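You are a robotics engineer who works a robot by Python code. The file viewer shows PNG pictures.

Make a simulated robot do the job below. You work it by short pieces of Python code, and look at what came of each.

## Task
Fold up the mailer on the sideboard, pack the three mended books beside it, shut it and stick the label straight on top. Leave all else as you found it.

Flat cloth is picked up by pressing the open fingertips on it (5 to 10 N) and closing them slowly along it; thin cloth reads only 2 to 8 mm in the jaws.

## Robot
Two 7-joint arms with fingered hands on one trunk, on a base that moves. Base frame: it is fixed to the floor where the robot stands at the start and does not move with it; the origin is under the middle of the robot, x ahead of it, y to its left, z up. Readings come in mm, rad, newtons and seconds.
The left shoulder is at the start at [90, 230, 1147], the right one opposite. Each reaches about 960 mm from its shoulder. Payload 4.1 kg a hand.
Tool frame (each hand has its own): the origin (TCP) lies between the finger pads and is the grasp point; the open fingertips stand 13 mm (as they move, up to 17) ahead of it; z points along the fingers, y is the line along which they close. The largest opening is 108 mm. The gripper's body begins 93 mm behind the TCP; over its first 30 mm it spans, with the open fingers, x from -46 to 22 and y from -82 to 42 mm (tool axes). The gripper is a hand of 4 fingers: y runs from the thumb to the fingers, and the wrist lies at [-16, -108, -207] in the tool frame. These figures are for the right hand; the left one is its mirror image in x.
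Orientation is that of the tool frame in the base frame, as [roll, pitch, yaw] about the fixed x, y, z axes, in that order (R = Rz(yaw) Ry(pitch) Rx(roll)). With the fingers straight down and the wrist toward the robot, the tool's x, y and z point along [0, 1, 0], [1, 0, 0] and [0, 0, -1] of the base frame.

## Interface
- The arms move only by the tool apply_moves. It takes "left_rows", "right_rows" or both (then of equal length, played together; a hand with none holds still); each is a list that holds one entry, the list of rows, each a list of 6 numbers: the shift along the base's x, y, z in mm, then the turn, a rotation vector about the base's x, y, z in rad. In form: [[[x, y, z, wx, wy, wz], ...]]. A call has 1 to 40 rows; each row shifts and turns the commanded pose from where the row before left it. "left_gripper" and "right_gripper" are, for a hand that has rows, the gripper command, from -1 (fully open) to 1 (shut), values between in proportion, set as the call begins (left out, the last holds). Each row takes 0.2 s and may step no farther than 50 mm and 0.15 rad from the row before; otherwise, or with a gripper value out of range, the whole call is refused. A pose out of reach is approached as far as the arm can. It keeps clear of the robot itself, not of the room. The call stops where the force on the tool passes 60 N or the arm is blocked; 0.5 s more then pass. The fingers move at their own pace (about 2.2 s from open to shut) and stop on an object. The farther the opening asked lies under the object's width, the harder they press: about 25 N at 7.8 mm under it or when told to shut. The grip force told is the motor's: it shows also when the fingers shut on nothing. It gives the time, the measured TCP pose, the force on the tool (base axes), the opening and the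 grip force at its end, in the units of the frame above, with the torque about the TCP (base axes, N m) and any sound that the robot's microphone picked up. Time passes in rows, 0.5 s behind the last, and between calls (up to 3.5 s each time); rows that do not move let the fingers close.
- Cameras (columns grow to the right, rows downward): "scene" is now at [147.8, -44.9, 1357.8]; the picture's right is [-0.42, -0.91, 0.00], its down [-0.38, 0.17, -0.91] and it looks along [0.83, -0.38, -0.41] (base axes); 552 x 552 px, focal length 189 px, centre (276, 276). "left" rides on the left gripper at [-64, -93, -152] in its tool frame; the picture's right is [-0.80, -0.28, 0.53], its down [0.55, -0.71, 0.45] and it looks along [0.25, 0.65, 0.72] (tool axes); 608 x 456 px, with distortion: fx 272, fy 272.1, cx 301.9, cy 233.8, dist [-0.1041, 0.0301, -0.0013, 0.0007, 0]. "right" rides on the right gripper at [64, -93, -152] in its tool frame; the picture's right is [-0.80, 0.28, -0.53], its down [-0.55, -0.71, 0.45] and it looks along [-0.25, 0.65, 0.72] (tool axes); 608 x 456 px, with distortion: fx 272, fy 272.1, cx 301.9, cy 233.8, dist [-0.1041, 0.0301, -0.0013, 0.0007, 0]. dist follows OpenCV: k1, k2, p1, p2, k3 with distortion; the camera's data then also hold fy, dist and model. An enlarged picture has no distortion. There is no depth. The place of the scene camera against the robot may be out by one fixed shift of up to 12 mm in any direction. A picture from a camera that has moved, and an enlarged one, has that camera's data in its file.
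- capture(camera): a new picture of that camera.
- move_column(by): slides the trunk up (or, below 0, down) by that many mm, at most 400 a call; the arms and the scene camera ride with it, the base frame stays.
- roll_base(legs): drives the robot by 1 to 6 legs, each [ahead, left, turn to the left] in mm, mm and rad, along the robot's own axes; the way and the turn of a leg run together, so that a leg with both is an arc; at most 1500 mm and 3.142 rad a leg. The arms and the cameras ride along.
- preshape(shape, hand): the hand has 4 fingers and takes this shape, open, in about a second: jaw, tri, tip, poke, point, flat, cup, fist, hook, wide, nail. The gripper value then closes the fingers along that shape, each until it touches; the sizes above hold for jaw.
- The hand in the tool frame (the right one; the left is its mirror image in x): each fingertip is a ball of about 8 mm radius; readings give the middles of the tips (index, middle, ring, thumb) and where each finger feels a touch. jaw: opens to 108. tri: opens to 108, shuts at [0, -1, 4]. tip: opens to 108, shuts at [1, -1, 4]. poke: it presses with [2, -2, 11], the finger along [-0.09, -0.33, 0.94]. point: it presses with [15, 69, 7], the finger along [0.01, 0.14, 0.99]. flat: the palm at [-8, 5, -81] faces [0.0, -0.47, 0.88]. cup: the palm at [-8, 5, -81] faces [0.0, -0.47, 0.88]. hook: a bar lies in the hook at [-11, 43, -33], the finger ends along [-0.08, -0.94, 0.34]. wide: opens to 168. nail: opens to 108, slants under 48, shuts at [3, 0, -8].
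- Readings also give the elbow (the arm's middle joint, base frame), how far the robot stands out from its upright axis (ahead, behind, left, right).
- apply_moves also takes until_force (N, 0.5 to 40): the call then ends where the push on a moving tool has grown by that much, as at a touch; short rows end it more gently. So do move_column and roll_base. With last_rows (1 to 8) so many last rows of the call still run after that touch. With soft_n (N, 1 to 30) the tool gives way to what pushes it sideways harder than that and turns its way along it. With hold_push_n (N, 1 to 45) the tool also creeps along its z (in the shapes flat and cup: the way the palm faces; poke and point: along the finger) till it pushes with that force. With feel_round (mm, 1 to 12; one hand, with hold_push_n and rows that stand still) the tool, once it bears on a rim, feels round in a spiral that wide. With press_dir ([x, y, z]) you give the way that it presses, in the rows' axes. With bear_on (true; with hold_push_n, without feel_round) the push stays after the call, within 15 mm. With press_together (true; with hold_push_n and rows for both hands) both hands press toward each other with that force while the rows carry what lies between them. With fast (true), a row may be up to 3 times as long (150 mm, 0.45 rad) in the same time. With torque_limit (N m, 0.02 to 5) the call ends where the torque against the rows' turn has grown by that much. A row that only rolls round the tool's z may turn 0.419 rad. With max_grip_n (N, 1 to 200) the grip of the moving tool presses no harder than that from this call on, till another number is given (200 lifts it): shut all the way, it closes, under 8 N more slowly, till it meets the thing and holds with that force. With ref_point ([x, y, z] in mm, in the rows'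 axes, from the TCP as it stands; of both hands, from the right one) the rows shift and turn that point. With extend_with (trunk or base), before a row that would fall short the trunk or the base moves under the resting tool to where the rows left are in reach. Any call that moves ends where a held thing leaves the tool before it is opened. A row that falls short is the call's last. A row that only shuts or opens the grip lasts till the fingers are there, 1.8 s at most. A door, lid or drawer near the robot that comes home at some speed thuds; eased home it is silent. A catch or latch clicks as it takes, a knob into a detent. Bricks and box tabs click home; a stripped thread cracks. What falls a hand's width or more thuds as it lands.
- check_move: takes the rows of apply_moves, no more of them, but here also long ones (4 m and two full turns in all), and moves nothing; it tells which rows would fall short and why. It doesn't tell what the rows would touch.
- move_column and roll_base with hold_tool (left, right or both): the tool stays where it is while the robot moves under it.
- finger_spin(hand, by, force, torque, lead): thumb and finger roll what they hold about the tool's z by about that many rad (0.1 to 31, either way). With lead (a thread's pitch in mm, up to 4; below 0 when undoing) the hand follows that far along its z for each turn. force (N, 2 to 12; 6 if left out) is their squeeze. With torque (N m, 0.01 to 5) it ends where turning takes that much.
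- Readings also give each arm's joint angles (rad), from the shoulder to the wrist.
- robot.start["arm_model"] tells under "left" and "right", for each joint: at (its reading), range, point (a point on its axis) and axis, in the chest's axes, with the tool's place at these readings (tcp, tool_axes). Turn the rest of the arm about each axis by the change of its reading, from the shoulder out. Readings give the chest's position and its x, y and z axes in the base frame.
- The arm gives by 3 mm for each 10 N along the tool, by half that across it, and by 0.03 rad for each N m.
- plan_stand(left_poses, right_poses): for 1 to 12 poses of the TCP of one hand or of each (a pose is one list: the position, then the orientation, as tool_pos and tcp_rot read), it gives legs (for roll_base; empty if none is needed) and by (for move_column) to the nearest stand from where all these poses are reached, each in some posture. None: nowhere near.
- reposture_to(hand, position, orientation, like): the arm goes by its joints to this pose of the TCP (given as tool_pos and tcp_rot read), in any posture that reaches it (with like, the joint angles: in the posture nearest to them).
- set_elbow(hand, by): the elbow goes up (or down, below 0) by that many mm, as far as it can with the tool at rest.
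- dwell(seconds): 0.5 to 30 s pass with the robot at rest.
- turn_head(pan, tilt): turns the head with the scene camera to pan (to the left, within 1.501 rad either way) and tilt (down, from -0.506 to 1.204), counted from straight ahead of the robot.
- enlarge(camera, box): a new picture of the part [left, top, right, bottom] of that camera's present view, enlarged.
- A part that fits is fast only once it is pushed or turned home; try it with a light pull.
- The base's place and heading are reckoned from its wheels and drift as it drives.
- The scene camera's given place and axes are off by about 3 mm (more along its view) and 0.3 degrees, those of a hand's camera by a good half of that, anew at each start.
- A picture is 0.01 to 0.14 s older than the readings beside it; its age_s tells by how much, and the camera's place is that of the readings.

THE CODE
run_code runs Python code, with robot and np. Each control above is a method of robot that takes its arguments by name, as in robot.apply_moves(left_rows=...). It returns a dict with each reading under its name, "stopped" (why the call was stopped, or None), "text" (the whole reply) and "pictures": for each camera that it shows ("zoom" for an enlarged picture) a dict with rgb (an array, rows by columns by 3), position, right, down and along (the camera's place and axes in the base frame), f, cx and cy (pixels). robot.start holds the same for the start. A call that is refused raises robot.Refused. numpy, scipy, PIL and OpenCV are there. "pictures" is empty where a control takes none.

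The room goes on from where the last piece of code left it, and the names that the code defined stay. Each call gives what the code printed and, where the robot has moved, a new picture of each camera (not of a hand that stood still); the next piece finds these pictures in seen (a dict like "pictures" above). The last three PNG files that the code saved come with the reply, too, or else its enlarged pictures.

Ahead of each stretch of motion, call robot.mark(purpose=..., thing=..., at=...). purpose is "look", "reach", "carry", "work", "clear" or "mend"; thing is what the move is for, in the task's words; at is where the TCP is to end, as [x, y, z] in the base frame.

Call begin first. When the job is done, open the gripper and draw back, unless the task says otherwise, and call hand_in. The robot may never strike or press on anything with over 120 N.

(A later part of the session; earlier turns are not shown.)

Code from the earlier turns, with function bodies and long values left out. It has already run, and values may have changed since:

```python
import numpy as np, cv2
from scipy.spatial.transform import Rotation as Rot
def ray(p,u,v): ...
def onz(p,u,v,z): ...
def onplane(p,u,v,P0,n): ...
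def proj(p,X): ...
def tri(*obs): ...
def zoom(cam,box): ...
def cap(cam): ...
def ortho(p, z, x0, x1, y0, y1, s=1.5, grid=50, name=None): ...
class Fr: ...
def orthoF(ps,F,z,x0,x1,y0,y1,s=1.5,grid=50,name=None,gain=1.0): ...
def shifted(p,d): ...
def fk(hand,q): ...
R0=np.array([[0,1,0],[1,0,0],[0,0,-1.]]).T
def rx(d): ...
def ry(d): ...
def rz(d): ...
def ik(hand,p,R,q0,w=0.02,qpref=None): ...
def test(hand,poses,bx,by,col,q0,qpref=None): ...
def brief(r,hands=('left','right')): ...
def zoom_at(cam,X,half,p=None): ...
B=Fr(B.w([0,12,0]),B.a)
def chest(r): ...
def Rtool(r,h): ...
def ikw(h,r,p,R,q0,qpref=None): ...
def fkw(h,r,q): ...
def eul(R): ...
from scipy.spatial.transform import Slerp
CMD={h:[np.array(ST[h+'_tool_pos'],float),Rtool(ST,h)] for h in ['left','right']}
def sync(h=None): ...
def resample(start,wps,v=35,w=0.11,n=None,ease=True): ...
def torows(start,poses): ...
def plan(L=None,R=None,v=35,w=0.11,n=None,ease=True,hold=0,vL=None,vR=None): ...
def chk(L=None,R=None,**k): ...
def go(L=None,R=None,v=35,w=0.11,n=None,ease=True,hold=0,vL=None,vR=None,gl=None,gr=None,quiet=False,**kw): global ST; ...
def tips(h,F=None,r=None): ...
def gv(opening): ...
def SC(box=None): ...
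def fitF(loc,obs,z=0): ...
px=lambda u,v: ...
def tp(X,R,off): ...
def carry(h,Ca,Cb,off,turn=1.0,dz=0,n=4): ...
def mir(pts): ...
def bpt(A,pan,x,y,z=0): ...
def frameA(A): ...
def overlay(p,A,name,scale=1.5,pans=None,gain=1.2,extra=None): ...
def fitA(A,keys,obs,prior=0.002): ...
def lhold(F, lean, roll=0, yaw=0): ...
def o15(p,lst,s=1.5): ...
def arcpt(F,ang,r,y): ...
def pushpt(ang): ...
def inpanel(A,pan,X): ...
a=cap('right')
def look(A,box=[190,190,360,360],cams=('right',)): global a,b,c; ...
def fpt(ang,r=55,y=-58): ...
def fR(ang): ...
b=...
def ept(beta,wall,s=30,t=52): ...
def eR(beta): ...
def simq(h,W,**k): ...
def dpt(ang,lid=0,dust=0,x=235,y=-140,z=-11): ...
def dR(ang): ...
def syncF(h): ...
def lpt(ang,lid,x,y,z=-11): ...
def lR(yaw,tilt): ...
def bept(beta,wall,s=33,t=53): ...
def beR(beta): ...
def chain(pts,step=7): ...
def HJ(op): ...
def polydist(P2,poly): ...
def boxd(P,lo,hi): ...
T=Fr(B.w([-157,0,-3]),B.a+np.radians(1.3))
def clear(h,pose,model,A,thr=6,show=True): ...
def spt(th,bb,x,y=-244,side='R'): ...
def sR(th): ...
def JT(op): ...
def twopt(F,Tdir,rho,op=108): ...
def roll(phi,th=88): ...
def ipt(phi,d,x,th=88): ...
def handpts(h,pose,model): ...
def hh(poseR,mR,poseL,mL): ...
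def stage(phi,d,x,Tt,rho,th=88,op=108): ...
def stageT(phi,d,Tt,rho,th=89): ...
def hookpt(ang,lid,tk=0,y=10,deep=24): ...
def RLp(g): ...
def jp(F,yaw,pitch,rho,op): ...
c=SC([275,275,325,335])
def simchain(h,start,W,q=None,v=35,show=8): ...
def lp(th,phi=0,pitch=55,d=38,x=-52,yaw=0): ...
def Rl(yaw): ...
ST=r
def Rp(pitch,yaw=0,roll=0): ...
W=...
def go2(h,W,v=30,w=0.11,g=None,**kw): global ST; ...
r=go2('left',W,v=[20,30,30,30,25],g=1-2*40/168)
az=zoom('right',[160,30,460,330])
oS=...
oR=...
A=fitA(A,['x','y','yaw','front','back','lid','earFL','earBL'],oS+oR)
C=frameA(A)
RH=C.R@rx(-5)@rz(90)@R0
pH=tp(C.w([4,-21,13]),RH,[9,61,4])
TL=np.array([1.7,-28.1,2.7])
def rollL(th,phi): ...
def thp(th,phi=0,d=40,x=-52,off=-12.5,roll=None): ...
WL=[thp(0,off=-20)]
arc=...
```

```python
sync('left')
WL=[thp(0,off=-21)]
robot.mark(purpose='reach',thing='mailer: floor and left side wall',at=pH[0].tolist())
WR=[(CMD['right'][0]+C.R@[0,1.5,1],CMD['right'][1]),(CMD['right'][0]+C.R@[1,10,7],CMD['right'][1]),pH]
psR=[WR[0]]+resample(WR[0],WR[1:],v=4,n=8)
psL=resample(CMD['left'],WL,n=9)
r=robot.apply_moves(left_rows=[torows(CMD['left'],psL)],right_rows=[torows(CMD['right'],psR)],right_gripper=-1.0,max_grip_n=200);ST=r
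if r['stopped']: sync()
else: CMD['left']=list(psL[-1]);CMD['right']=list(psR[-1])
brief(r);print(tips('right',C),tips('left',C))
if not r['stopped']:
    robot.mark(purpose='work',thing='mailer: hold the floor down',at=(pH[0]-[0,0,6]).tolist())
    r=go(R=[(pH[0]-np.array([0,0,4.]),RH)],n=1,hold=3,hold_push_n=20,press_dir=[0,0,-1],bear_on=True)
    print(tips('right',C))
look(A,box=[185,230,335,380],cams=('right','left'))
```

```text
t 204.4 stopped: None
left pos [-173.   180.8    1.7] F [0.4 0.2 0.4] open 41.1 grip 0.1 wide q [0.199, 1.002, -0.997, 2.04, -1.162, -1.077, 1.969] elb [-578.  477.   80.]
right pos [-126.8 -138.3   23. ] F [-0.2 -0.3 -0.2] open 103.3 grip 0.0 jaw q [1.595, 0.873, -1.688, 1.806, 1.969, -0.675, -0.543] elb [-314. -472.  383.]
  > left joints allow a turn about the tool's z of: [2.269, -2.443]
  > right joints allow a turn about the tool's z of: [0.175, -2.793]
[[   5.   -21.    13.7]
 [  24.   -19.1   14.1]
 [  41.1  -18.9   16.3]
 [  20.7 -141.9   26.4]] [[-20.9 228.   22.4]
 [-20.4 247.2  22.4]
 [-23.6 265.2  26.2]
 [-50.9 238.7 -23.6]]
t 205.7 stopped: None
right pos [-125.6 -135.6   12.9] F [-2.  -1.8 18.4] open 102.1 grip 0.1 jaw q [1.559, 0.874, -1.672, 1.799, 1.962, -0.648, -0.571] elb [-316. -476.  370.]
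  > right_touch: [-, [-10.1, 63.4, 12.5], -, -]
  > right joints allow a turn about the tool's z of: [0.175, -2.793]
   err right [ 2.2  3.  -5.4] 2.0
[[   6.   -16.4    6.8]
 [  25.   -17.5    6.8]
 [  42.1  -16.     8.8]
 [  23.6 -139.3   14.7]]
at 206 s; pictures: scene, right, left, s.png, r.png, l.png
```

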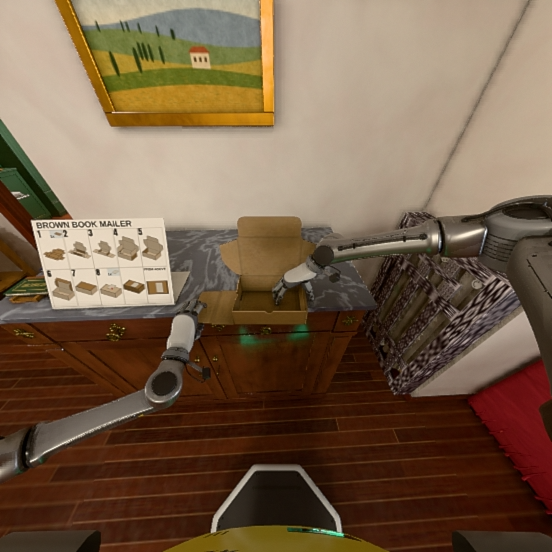

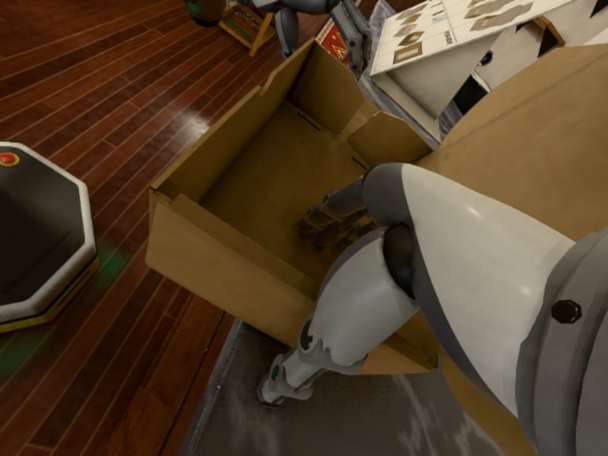

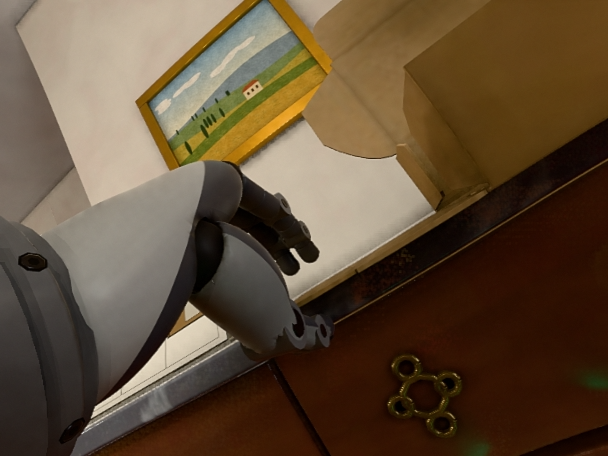

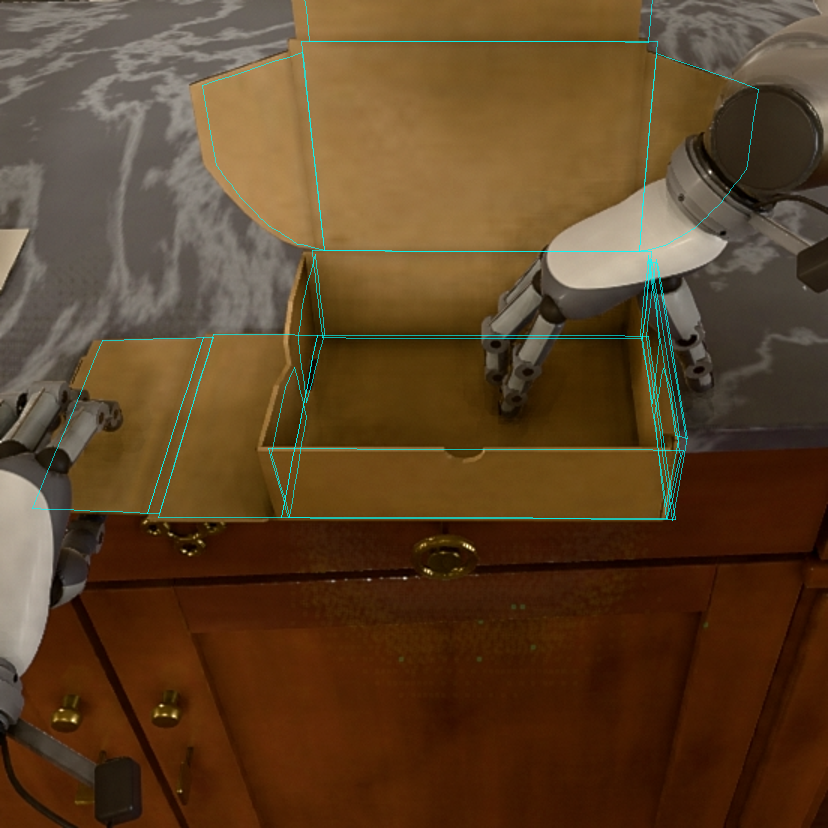

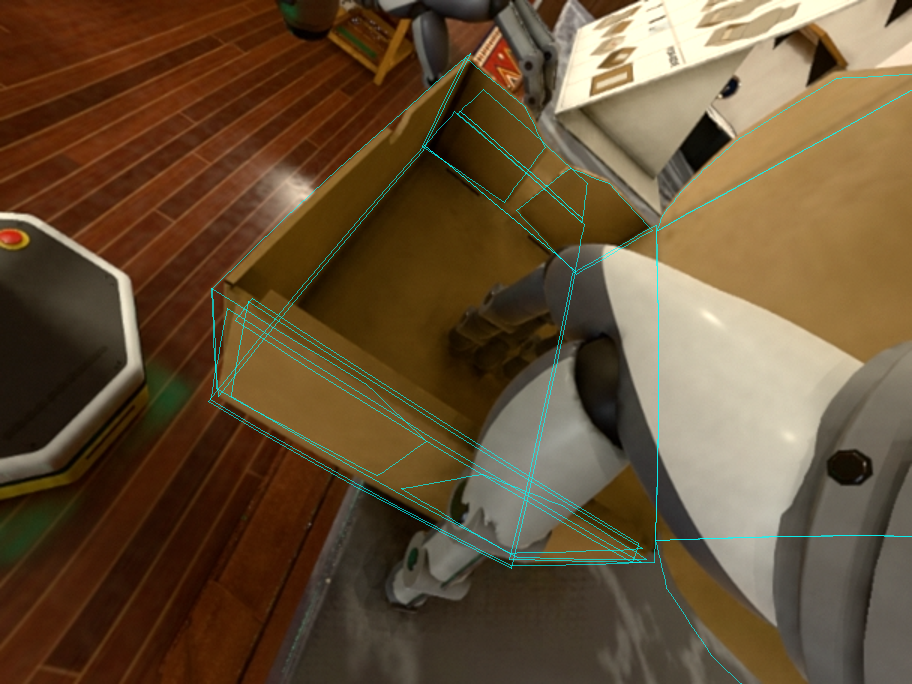

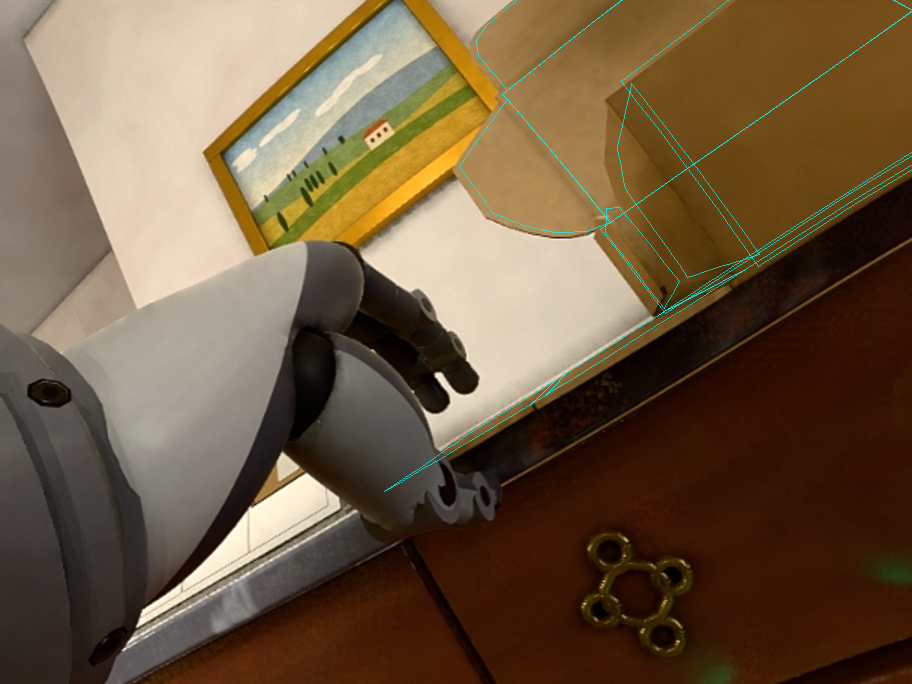

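```python
oS=o15(c,[(95,342,'inL',(71,267)),(259,449,'front',(-150,113)),(190,85,'dustL',(269,168)),(289,40,'lid',(298,105)),(648,41,'lid',(298,-105)),(676,450,'front',(-150,-113))])
oR=o15(a,[(448,168,'base',(-56,109.4)),(529,234,'base',(25,109.4)),(219,392,'base',(-77,-118.5,-1.5)),(226,281,'front',(-150,-113)),(471,55,'front',(-150,113))])
oH=o15(b,[(607,99,'front',(-150,113,-3)),(455,171,'dustL',(269,168)),(489,217,'dustL',(214,168)),(728,288,'base',(-78,117,-3))])
A=fitA(A,['x','y','yaw','front','back','lid'],oS+oR+oH);C=frameA(A)
print(tips('left',C))
arc=[(0,0,40,0),(10,0,40,10),(22,0,41,21),(35,0,42,33),(50,0,43,47),(65,0,44,61),(78,0,46,73),(88,0,48,81)]
W=[thp(th,ph,d,roll=ro) for th,ph,d,ro in arc]
robot.mark(purpose='work',thing='mailer: left side wall',at=W[-1][0].tolist())
r=go(L=W,v=[8,10,14,18,18,18,16,12],w=0.13)
print(tips('left',C),r.get('left_touch'),r['right_contact_force'])
A.update(rollL(88,0))
look(A,box=[185,230,335,380],cams=('right','left'))
```

```text
{'x': -137.7, 'y': -51.3, 'yaw': -1.0, 'front': 83.4, 'back': 83.3, 'lid': 0.0} res [1.9 0.6 2.  1.5 0.5 1.8 1.2 0.4 1.8 1.5 2.1 2.8 1.  1.7 1.9]
[[-23.5 222.6  25.4]
 [-22.8 241.8  25.3]
 [-26.  259.8  29.1]
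 [-53.3 233.4 -20.7]]
t 210.0 stopped: None
left pos [-176.7   57.6  129. ] F [-1.6  1.4  0.7] open 39.8 grip 0.0 wide q [0.763, 0.754, -1.393, 2.304, -0.737, -1.578, 0.155] elb [-396.  379.  102.]
  > left_touch: [-, -, -, [-1.1, -28.0, -16.5]]
  > right_touch: [-, [-8.4, 64.5, 12.5], -, -]
  > left joints allow a turn about the tool's z of: [3.84, -2.793]
   err left [-1.5  1.   0.7] 0.3
[[-23.4  86.4 123. ]
 [-22.8  89.3 142. ]
 [-25.9  88.2 160.4]
 [-53.5 133.4 126.8]] [None, None, None, [-1.1, -28.0, -16.5]] [-1.5, -6.3, 19.7]
at 210 s; pictures: scene, left, s.png, r.png, l.png
```

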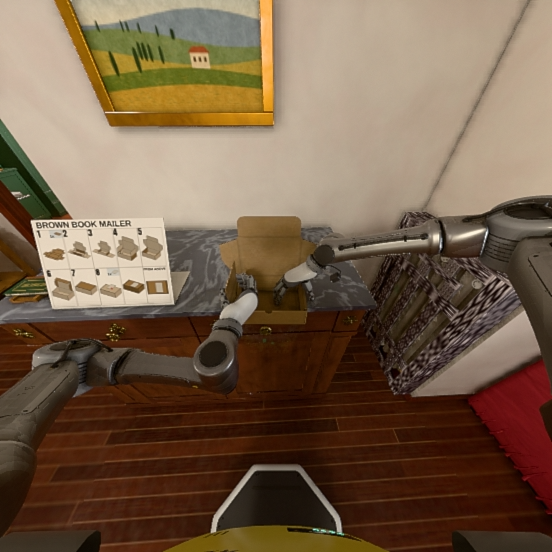

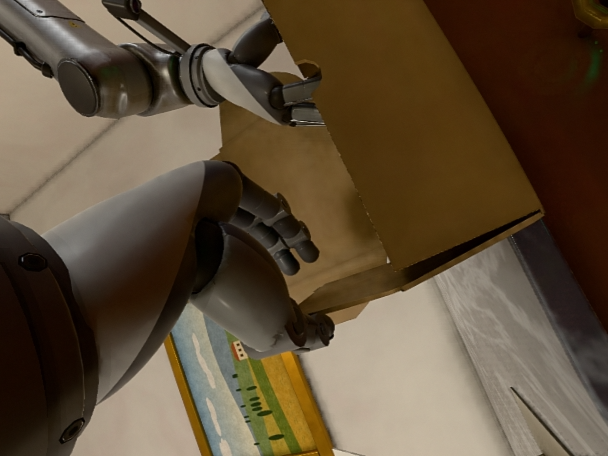

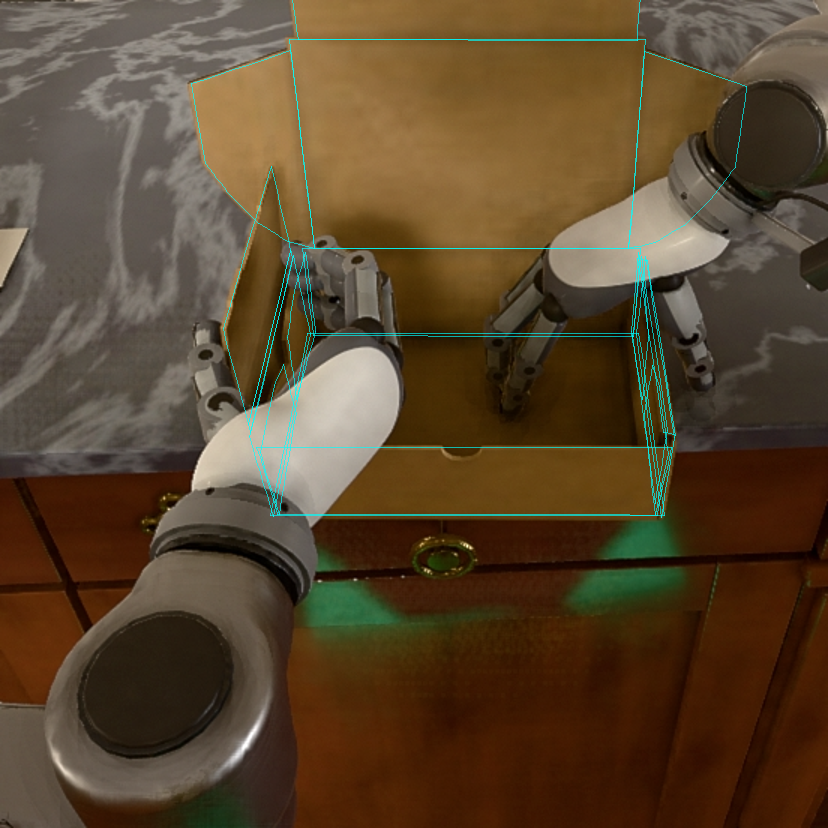

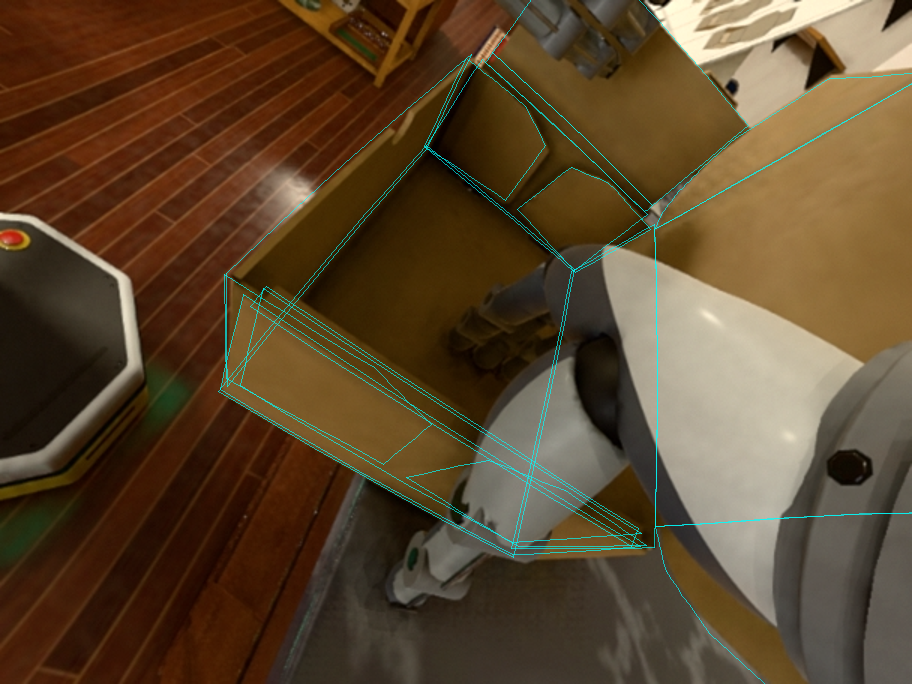

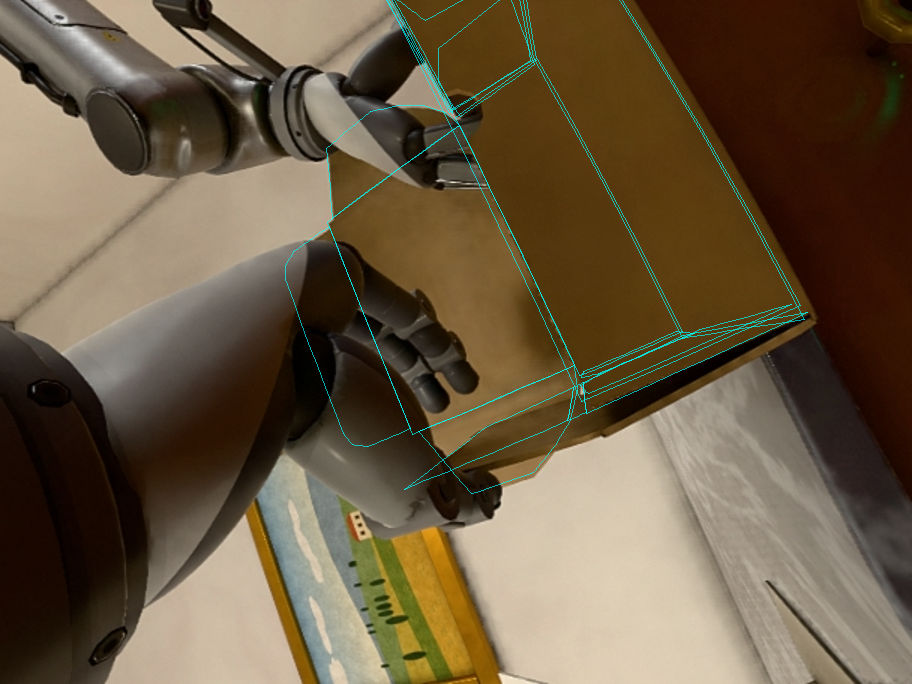

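```python
def RL_(pitch,yaw=-90,rho=0): return C.R@rz(yaw)@ry(-pitch)@rx(rho)@R0
def MT(op): return np.array([10,op/2+7.5,4.])   # left middle tip
def fpL(th,phi,d,pitch,op,yaw=-90,x=4,off=-11):
    return tp(bpt({**A,**rollL(th,phi)},'inL',x,197+d,off),RL_(pitch,yaw),MT(op))
W1=[thp(91,15,50,roll=87),thp(91,32,52,roll=90),thp(91,50,54,roll=90)]
pe,Re=W1[-1]
W2=[(pe+C.R@[-28,14,8],Re),(pe+C.R@[-75,55,18],Rp(52,0,70)),(C.w([-125,185,165]),C.R@rz(-25)@rx(25)@ry(-35)@R0),(C.w([-70,250,140]),RL_(30,-58)),fpL(48,25,56,28,54,yaw=-78,off=-30)]
Aw={**A,**rollL(48,25)}
for p in resample(W1[-1],W2,30)[2:]: clear('left',p,HJ(54),Aw,thr=10)
st=[(48,25,56,28,-78),(62,22,56,26,-82),(76,20,56,24,-86),(90,25,56,22,-90),(91,45,55,18,-90),(91,65,54,12,-90),(91,85,52,5,-90),(91,105,52,0,-90),(91,128,57,0,-90)]
W3=[]
for th,ph,d,pi,ya in st:
    p=fpL(th,ph,d,pi,54,yaw=ya);W3.append(p);clear('left',p,HJ(54),{**A,**rollL(th,ph)},thr=5);print('   hh',hh(tuple(CMD['right']),HJ(104),p,HJ(54)))
q=simchain('left',CMD['left'],W1+W2+W3,v=30,show=16)
```

```text
[-87.  84. 131.] []
[-101.   96.  134.] []
[-114.  108.  137.] []
[-116.  118.  140.] []
[-117.  128.  144.] []
[-119.  138.  148.] []
[-120.  148.  152.] []
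[-121.  158.  155.] []
[-123.  168.  159.] []
[-124.  178.  163.] []
[-122.  188.  164.] []
[-114.  198.  160.] []
[-105.  208.  156.] []
[-97. 218. 152.] []
[-89. 228. 149.] []
[-80. 238. 145.] []
[-72. 248. 141.] []
[-57. 248. 129.] []
[-39. 246. 114.] []
[-21. 244.  99.] []
[-13. 243.  91.] []
[-13. 224.  97.] [('index', 'inL', -5), ('middle', 'inL', -3), ('ring', 'inL', 4)]
   hh 205.0
[-10. 200. 113.] [('index', 'inL', -3), ('middle', 'inL', -1), ('ring', 'inL', 3)]
   hh 187.0
[ -8. 171. 123.] [('index', 'inL', -2), ('middle', 'inL', 0), ('ring', 'inL', 3)]
   hh 163.0
[ -6. 134. 124.] [('index', 'inL', 0), ('middle', 'inL', 0), ('ring', 'inL', 3)]
   hh 129.0
[ -6. 114. 116.] [('index', 'inL', 0), ('middle', 'inL', 0), ('ring', 'inL', 3)]
   hh 106.0
[ -6. 101. 105.] [('index', 'inL', 0), ('middle', 'inL', 0), ('ring', 'inL', 4)]
   hh 88.0
[-6. 95. 91.] [('index', 'inL', 0), ('middle', 'inL', 0), ('ring', 'inL', 4)]
   hh 75.0
[-6. 92. 75.] [('index', 'inL', 0), ('middle', 'inL', 0), ('ring', 'inL', 4), ('thumb', 'outL', 1), ('thumb', 'stripL', 2)]
   hh 65.0
[-6. 94. 51.] [('index', 'inL', 0), ('middle', 'inL', 0), ('ring', 'inL', 3), ('thumb', 'outL', 2)]
   hh 59.0
[0.79, 0.71, -1.41, 2.27, -0.72, -1.6, 0.1] 0.0 elb [-257.  411.  103.] wr [-272.   80.  147.]
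[0.83, 0.59, -1.47, 2.22, -0.73, -1.68, -0.01] 0.0 elb [-239.  367.   90.] wr [-282.   39.  138.]
[0.76, 0.6, -1.45, 2.34, -0.8, -1.77, 0.03] 0.0 elb [-258.  377.   73.] wr [-317.   58.  151.]
[0.68, 0.59, -1.41, 2.43, -0.86, -1.84, 0.12] 0.0 elb [-280.  380.   53.] wr [-344.   73.  166.]
[0.03, 0.02, -0.76, 2.49, -0.81, -1.21, -0.56] 6.2 elb [-498.  206.  -82.] wr [-341.  102.  193.]
[0.03, -0.15, -0.64, 2.49, -0.73, -1.23, -0.61] 27.2 elb [-498.  143.  -75.] wr [-324.  109.  208.]
[0.2, -0.38, -0.41, 2.49, -0.62, -1.48, -0.76] 47.9 elb [-441.   61.  -38.] wr [-292.  123.  255.]
[0.64, -0.38, 0.16, 2.49, -0.21, -1.99, -0.86] 63.0 elb [-315.   57.   22.] wr [-236.  215.  309.]
[0.5, 0.06, 0.47, 2.49, 0.91, -1.99, -0.45] 39.7 elb [-320.  237.  -22.] wr [-208.  355.  279.]
[0.46, 0.11, 0.54, 2.49, 1.09, -1.99, -0.39] 3.2 elb [-331.  261.  -27.] wr [-215.  379.  274.]
[0.49, 0.22, 0.6, 2.28, 1.34, -1.99, -0.38] 0.0 elb [-321.  301.  -13.] wr [-162.  425.  265.]
[0.53, 0.27, 0.53, 2.03, 1.42, -1.99, -0.58] 0.0 elb [-306.  318.    2.] wr [-85. 434. 240.]
[0.58, 0.29, 0.44, 1.88, 1.45, -1.99, -0.68] 0.0 elb [-286.  319.   17.] wr [-35. 413. 232.]
[0.67, 0.31, 0.29, 1.86, 1.49, -1.99, -0.63] 0.0 elb [-258.  312.   40.] wr [ -3. 351. 269.]
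[0.72, 0.26, 0.13, 1.87, 1.39, -1.99, -0.61] 0.0 elb [-243.  287.   48.] wr [ 10. 276. 281.]
[0.75, 0.29, -0.06, 1.87, 1.26, -1.99, -0.57] 0.0 elb [-235.  290.   57.] wr [ 10. 218. 287.]
[0.71, 0.3, -0.14, 1.86, 1.18, -1.96, -0.61] 0.0 elb [-246.  292.   46.] wr [ 10. 202. 258.]
[0.71, 0.3, -0.14, 1.86, 1.18, -1.96, -0.61] 0.0 elb [-246.  292.   46.] wr [ 10. 202. 258.]
at 210 s; pictures: none, as the robot has not moved
```

```python
sl=Slerp([0,1],Rot.from_matrix(np.array([Re,RL_(28,-80)])))
S_=lambda t: sl(t).as_matrix()
print(C.l(pe))
W2=[(pe+C.R@[2,30,28],Re),(C.w([-15,110,185]),S_(0.2)),(C.w([5,150,190]),S_(0.5)),(C.w([8,215,170]),S_(0.8)),(C.w([0,250,130]),S_(0.95)),fpL(48,25,56,28,54,yaw=-80,off=-30)]
for p in resample(W1[-1],W2,30)[2:]: clear('left',p,HJ(54),Aw,thr=10)
q=simchain('left',CMD['left'],W1+W2+W3,v=30,show=16)
chk(L=W1+W2,v=35,w=0.13)
```

```text
[-39.4  52.6 118.7]
[-30.  92. 160.] []
[-23. 101. 172.] []
[-16. 109. 184.] []
[-11. 118. 186.] []
[ -7. 126. 187.] []
[ -3. 134. 188.] []
[  1. 142. 189.] []
[  5. 151. 190.] []
[  6. 165. 185.] []
[  6. 178. 181.] []
[  7. 192. 177.] []
[  8. 205. 173.] []
[  7. 219. 165.] []
[  4. 234. 149.] []
[  0. 248. 132.] []
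[ -7. 246. 105.] []
[-11. 243.  91.] []
[0.79, 0.71, -1.41, 2.27, -0.72, -1.6, 0.1] 0.0 elb [-257.  411.  103.] wr [-272.   80.  147.]
[0.83, 0.64, -1.45, 2.23, -0.71, -1.65, 0.01] 0.0 elb [-241.  383.   99.] wr [-272.   53.  143.]
[0.84, 0.6, -1.45, 2.21, -0.7, -1.66, -0.0] 0.0 elb [-236.  370.   95.] wr [-272.   41.  141.]
[0.85, 0.67, -1.42, 2.27, -0.67, -1.66, -0.02] 0.0 elb [-238.  391.  110.] wr [-270.   63.  161.]
[0.86, 0.73, -1.35, 2.35, -0.54, -1.61, 0.0] 0.0 elb [-240.  410.  125.] wr [-263.   82.  191.]
[0.87, 0.79, -1.27, 2.41, -0.39, -1.55, 0.03] 0.0 elb [-243.  429.  142.] wr [-253.  103.  221.]
[0.88, 0.86, -1.18, 2.45, -0.22, -1.48, 0.06] 0.0 elb [-248.  449.  162.] wr [-240.  124.  251.]
[0.88, 0.93, -1.1, 2.48, -0.06, -1.38, 0.09] 0.0 elb [-258.  469.  180.] wr [-228.  146.  272.]
[0.87, 1.0, -1.03, 2.48, 0.09, -1.28, 0.12] 0.0 elb [-270.  489.  197.] wr [-215.  168.  288.]
[0.87, 1.08, -0.97, 2.48, 0.24, -1.15, 0.14] 0.0 elb [-284.  508.  216.] wr [-200.  191.  302.]
[0.87, 1.15, -0.92, 2.45, 0.4, -1.03, 0.14] 0.0 elb [-298.  524.  235.] wr [-183.  214.  315.]
[0.88, 1.22, -0.88, 2.42, 0.57, -0.9, 0.11] 0.0 elb [-312.  537.  255.] wr [-165.  237.  326.]
[0.89, 1.29, -0.87, 2.38, 0.75, -0.76, 0.06] 0.0 elb [-328.  549.  276.] wr [-148.  263.  330.]
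[0.91, 1.36, -0.88, 2.34, 0.97, -0.64, -0.04] 0.0 elb [-343.  558.  297.] wr [-131.  291.  332.]
[0.94, 1.42, -0.88, 2.29, 1.26, -0.55, -0.22] 0.0 elb [-353.  564.  315.] wr [-113.  318.  331.]
[0.92, 1.43, -0.82, 2.21, 1.61, -0.56, -0.47] 0.0 elb [-358.  566.  319.] wr [-94. 344. 328.]
[0.88, 1.41, -0.72, 2.11, 1.9, -0.65, -0.69] 0.0 elb [-357.  566.  308.] wr [-75. 370. 323.]
[0.81, 1.37, -0.64, 2.0, 2.09, -0.76, -0.85] 0.0 elb [-357.  565.  291.] wr [-59. 396. 305.]
[0.76, 1.33, -0.59, 1.89, 2.23, -0.88, -0.96] 0.0 elb [-355.  563.  272.] wr [-43. 421. 284.]
[0.73, 1.29, -0.57, 1.8, 2.31, -0.96, -1.03] 0.0 elb [-351.  559.  255.] wr [-32. 436. 257.]
[0.69, 1.25, -0.57, 1.77, 2.34, -0.99, -1.07] 0.0 elb [-350.  555.  237.] wr [-29. 436. 224.]
[0.73, 1.25, -0.61, 1.84, 2.29, -0.92, -0.98] 0.0 elb [-342.  552.  243.] wr [-32. 408. 236.]
[0.82, 1.21, -0.65, 1.84, 2.25, -0.97, -0.93] 0.0 elb [-318.  540.  247.] wr [-16. 379. 256.]
[0.9, 1.15, -0.69, 1.83, 2.21, -1.01, -0.89] 0.0 elb [-294.  524.  249.] wr [ -2. 346. 269.]
[0.96, 1.09, -0.73, 1.82, 2.17, -1.04, -0.86] 0.0 elb [-272.  506.  248.] wr [ 10. 312. 275.]
[1.03, 1.06, -0.82, 1.86, 2.05, -1.02, -0.74] 0.0 elb [-253.  491.  256.] wr [ 10. 273. 281.]
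[1.08, 1.03, -0.89, 1.88, 1.94, -1.04, -0.64] 0.0 elb [-239.  479.  263.] wr [ 10. 243. 286.]
[1.13, 1.0, -0.96, 1.9, 1.84, -1.07, -0.56] 0.0 elb [-226.  466.  269.] wr [ 10. 217. 287.]
[1.14, 0.97, -1.02, 1.89, 1.77, -1.09, -0.52] 0.0 elb [-219.  457.  265.] wr [ 10. 201. 272.]
[1.12, 0.96, -1.03, 1.89, 1.75, -1.07, -0.53] 0.0 elb [-221.  457.  258.] wr [ 10. 202. 258.]
[1.12, 0.96, -1.03, 1.89, 1.75, -1.07, -0.53] 0.0 elb [-221.  457.  258.] wr [ 10. 202. 258.]
18 rows; every row is in reach
left fingertips at the last pose, as now bent (base frame): [[518.0, -118.0, 1114.0], [535.0, -109.0, 1114.0], [550.0, -100.0, 1118.0], [505.0, -69.0, 1089.0]]
at 210 s; pictures: scene
```

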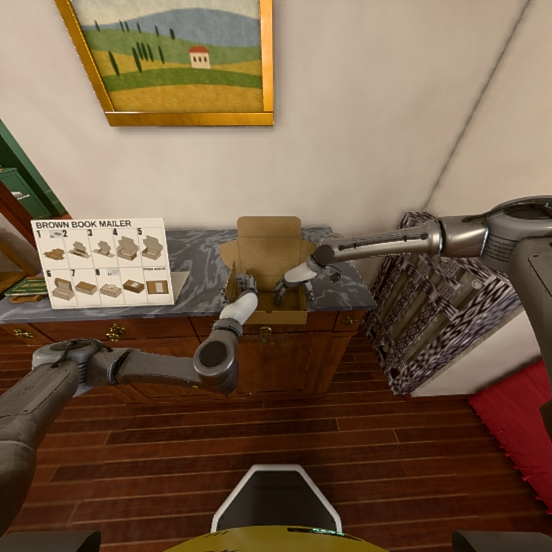

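```python
robot.mark(purpose='work',thing='mailer: left inner wall',at=W1[-1][0].tolist())
r=go(L=W1,v=12,w=0.1)
print(tips('left',C),r.get('left_touch'),r['right_contact_force'])
bq=cap('left');overlay(bq,{**A,**rollL(91,50)},'l.png',gain=1.6)
if not r['stopped']:
    W=W2[:-1]
    robot.mark(purpose='reach',thing='mailer: left inner wall',at=W[-1][0].tolist())
    r=go2('left',W,v=[22,30,35,35,30],w=0.135,g=1-2*56/168)
    A.update(rollL(48,25))
    look(A,box=[185,230,335,380],cams=('right',))
```

```text
t 211.7 stopped: None
left pos [-175.6    4.4  120.5] F [-0.2  2.3  0.2] open 41.8 grip 0.1 wide q [0.829, 0.592, -1.459, 2.203, -0.723, -1.665, -0.007] elb [-369.  319.   90.]
  > left_touch: [-, -, -, [-3.0, -31.2, -16.2]]
  > right_touch: [-, [-9.3, 63.5, 12.7], -, -]
  > left joints allow a turn about the tool's z of: [0.698, -2.618]
   err left [0.5 2.4 1.8] 0.4
[[-21.5  34.3 111.2]
 [-20.9  34.2 130.4]
 [-24.1  30.3 148.4]
 [-51.   81.4 123.3]] [None, None, None, [-3.0, -31.2, -16.2]] [-1.4, -5.1, 20.6]
t 215.4 stopped: None
left pos [-133.4  201.   130.6] F [0.2 0.3 1. ] open 56.0 grip 0.0 wide q [0.853, 1.388, -0.744, 1.812, 2.438, -0.883, -1.131] elb [-477.  520.  298.]
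  > right_touch: [-, [-9.5, 64.5, 11.2], -, -]
  > left joints allow a turn about the tool's z of: [2.618, -0.524]
   err [-0.   2.3  0.6]
at 215 s; pictures: scene, left, l.png, s.png, r.png
```

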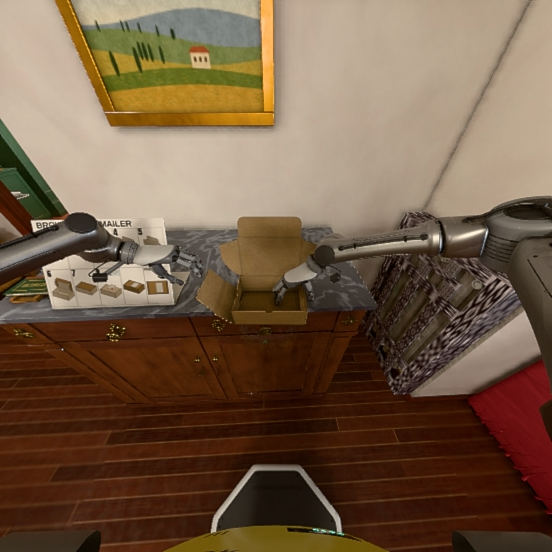

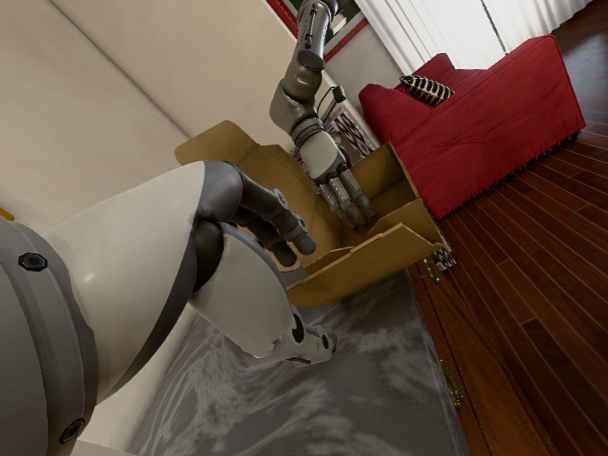

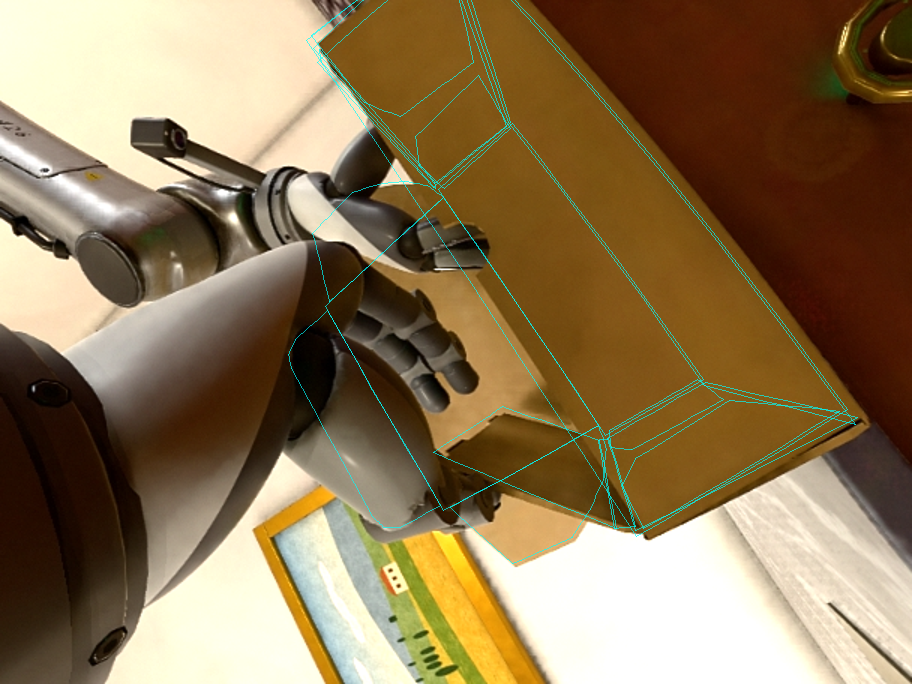

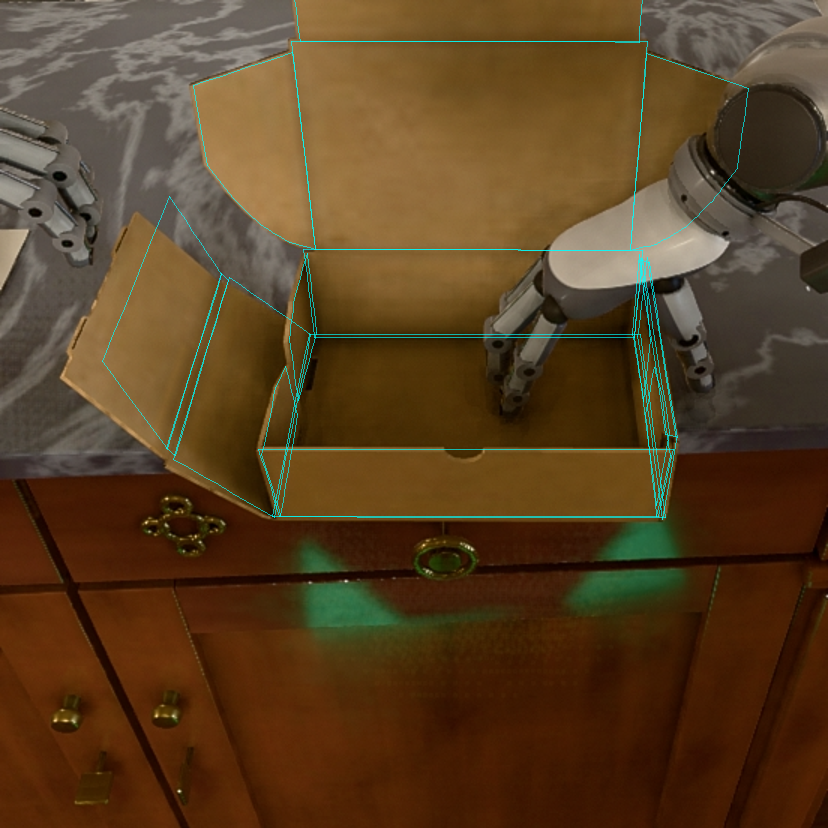

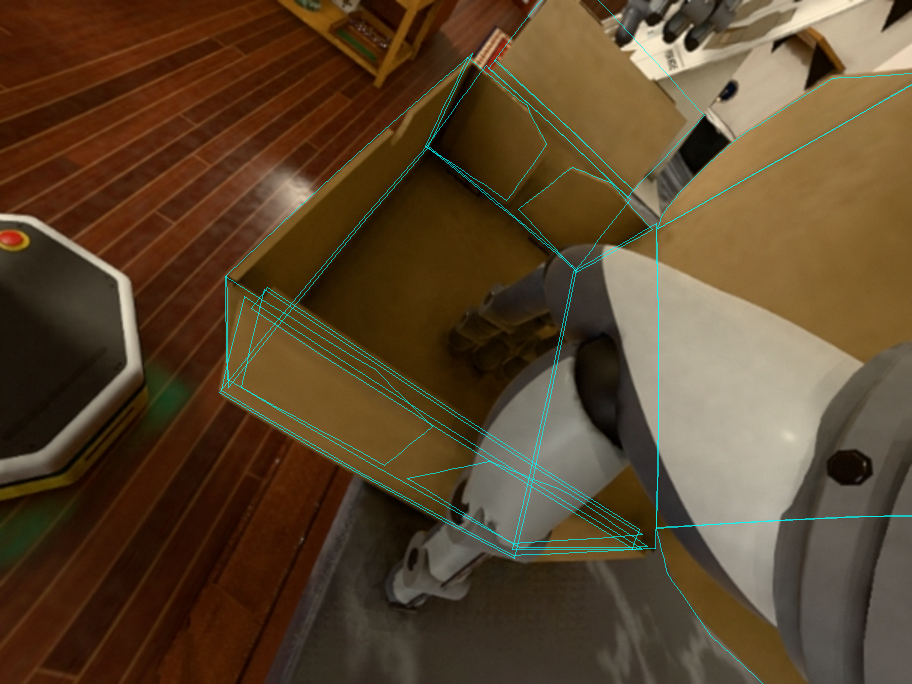

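```python
b=cap('left')
A=fitA(A,['outL','inL'],o15(c,[(135,212,'inL',(71,267)),(61,378,'inL',(-71,267)),(166,467,'outL',(-77,190))])+o15(a,[(687,122,'inL',(71,267))]))
print(A['outL'],A['stripL'],A['inL'],C.l(bpt(A,'inL',0,267)))
th0=A['outL'];ph0=A['stripL']+A['inL']
W0=[tp(C.w([3,236,112]),RL_(36,-80),MT(56)),fpL(th0,ph0,52,40,56,yaw=-80,off=-19)]
for p in resample(CMD['left'],W0,15): clear('left',p,HJ(56),A,thr=8)
st=[(60,10,54,36,-83,-15),(75,12,55,30,-86,-13),(89,18,56,24,-90,-12),(91,45,55,18,-90,-11),(91,65,54,12,-90,-11),(91,85,52,5,-90,-11),(91,105,51,0,-90,-11)]
W3=[fpL(th,ph,d,pi,56,yaw=ya,off=of) for th,ph,d,pi,ya,of in st]
for p,s_ in zip(W3,st): clear('left',p,HJ(56),{**A,**rollL(*s_[:2])},thr=5)
q=simchain('left',CMD['left'],W0+W3,v=20,show=8)
chk(L=W0+W3,v=20)
```

```text
{'outL': 42.2, 'inL': 3.2} res [1.4 1.5 1.2 2.8]
42.2 11.25 3.2 [  0.  212.5 112.5]
[ -2. 253. 124.] []
[ -7. 258. 111.] []
[-11. 264.  98.] []
[-12. 259.  85.] [('index', 'inL', 6)]
[-11. 251.  73.] [('index', 'inL', 4), ('middle', 'inL', 5)]
[-11. 246.  67.] [('index', 'inL', 2), ('middle', 'inL', 3)]
[-10. 217.  97.] [('index', 'inL', 1), ('middle', 'inL', 2)]
[ -8. 183. 116.] [('index', 'inL', 0), ('middle', 'inL', 2), ('ring', 'inL', 5)]
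[ -6. 145. 124.] [('index', 'inL', 1), ('middle', 'inL', 1), ('ring', 'inL', 3)]
[ -6. 115. 116.] [('index', 'inL', 0), ('middle', 'inL', 0), ('ring', 'inL', 3)]
[ -6. 102. 105.] [('index', 'inL', 0), ('middle', 'inL', 0), ('ring', 'inL', 4)]
[-6. 96. 91.] [('index', 'inL', 0), ('middle', 'inL', 0), ('ring', 'inL', 4)]
[-6. 94. 75.] [('index', 'inL', 0), ('middle', 'inL', 0), ('ring', 'inL', 4), ('thumb', 'outL', 4), ('thumb', 'stripL', 5)]
[0.83, 1.36, -0.73, 1.77, 2.48, -0.91, -1.17] 0.0 elb [-352.  564.  286.] wr [-33. 445. 253.]
[0.69, 1.29, -0.64, 1.65, 2.62, -1.0, -1.34] 0.0 elb [-357.  561.  244.] wr [-33. 472. 190.]
[0.68, 1.24, -0.65, 1.65, 2.62, -0.98, -1.37] 0.0 elb [-349.  554.  227.] wr [-29. 453. 168.]
[0.79, 1.24, -0.71, 1.71, 2.55, -0.96, -1.25] 0.0 elb [-330.  548.  247.] wr [-17. 419. 208.]
[0.92, 1.22, -0.79, 1.77, 2.44, -0.95, -1.1] 0.0 elb [-304.  535.  267.] wr [ -4. 374. 245.]
[1.05, 1.16, -0.88, 1.8, 2.32, -0.96, -0.97] 0.0 elb [-273.  515.  281.] wr [ 10. 323. 271.]
[1.16, 1.11, -1.01, 1.87, 2.13, -0.92, -0.78] 0.0 elb [-247.  493.  296.] wr [ 10. 266. 282.]
[1.27, 1.04, -1.16, 1.9, 1.92, -0.96, -0.59] 0.0 elb [-222.  467.  310.] wr [ 10. 214. 286.]
[1.29, 1.03, -1.19, 1.9, 1.88, -0.97, -0.55] 0.0 elb [-216.  460.  312.] wr [ 10. 203. 282.]
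16 rows; every row is in reach
left fingertips at the last pose, as now bent (base frame): [[566.0, -267.0, 1085.0], [584.0, -262.0, 1085.0], [601.0, -257.0, 1089.0], [556.0, -196.0, 1086.0]]
at 215 s; pictures: scene
```

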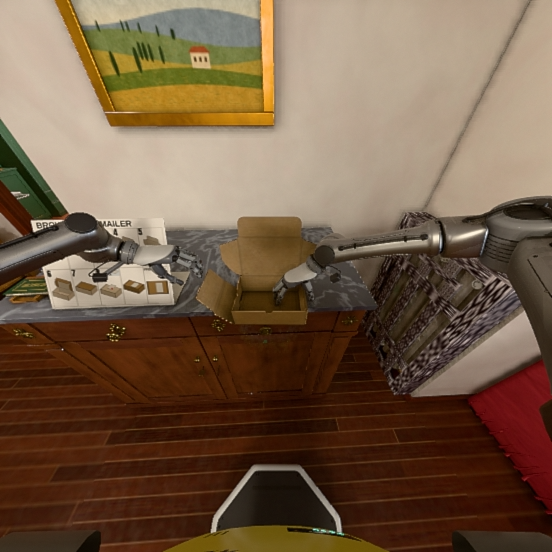

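```python
robot.mark(purpose='work',thing='mailer: left inner wall',at=W3[-1][0].tolist())
r=go(L=W0+W3,v=[20,16,18,20,20,16,12,10,10],w=0.11)
print(tips('left',C),r.get('left_touch'),r['right_contact_force'])
A.update(rollL(91,105))
look(A,box=[205,230,325,350],cams=('right','left'))
```

```text
t 219.5 stopped: None
left pos [-141.9   45.    75.7] F [-1.7  0.3  2.8] open 56.4 grip 0.0 wide q [1.171, 1.005, -1.033, 1.916, 1.806, -1.066, -0.52] elb [-353.  413.  279.]
  > left_touch: [-, [11.2, 35.0, 11.5], -, -]
  > right_touch: [-, [-8.5, 64.7, 12.4], -, -]
  > left joints allow a turn about the tool's z of: [2.793, -2.967]
   err left [0.2 1.9 0.5] 0.4
[[-14.6  60.3  72.1]
 [  4.9  59.9  71.7]
 [ 22.   60.5  76. ]
 [ -3.1 132.3  71.8]] [None, [11.2, 35.0, 11.5], None, None] [0.7, -5.1, 19.3]
at 219 s; pictures: scene, left, s.png, r.png, l.png
```

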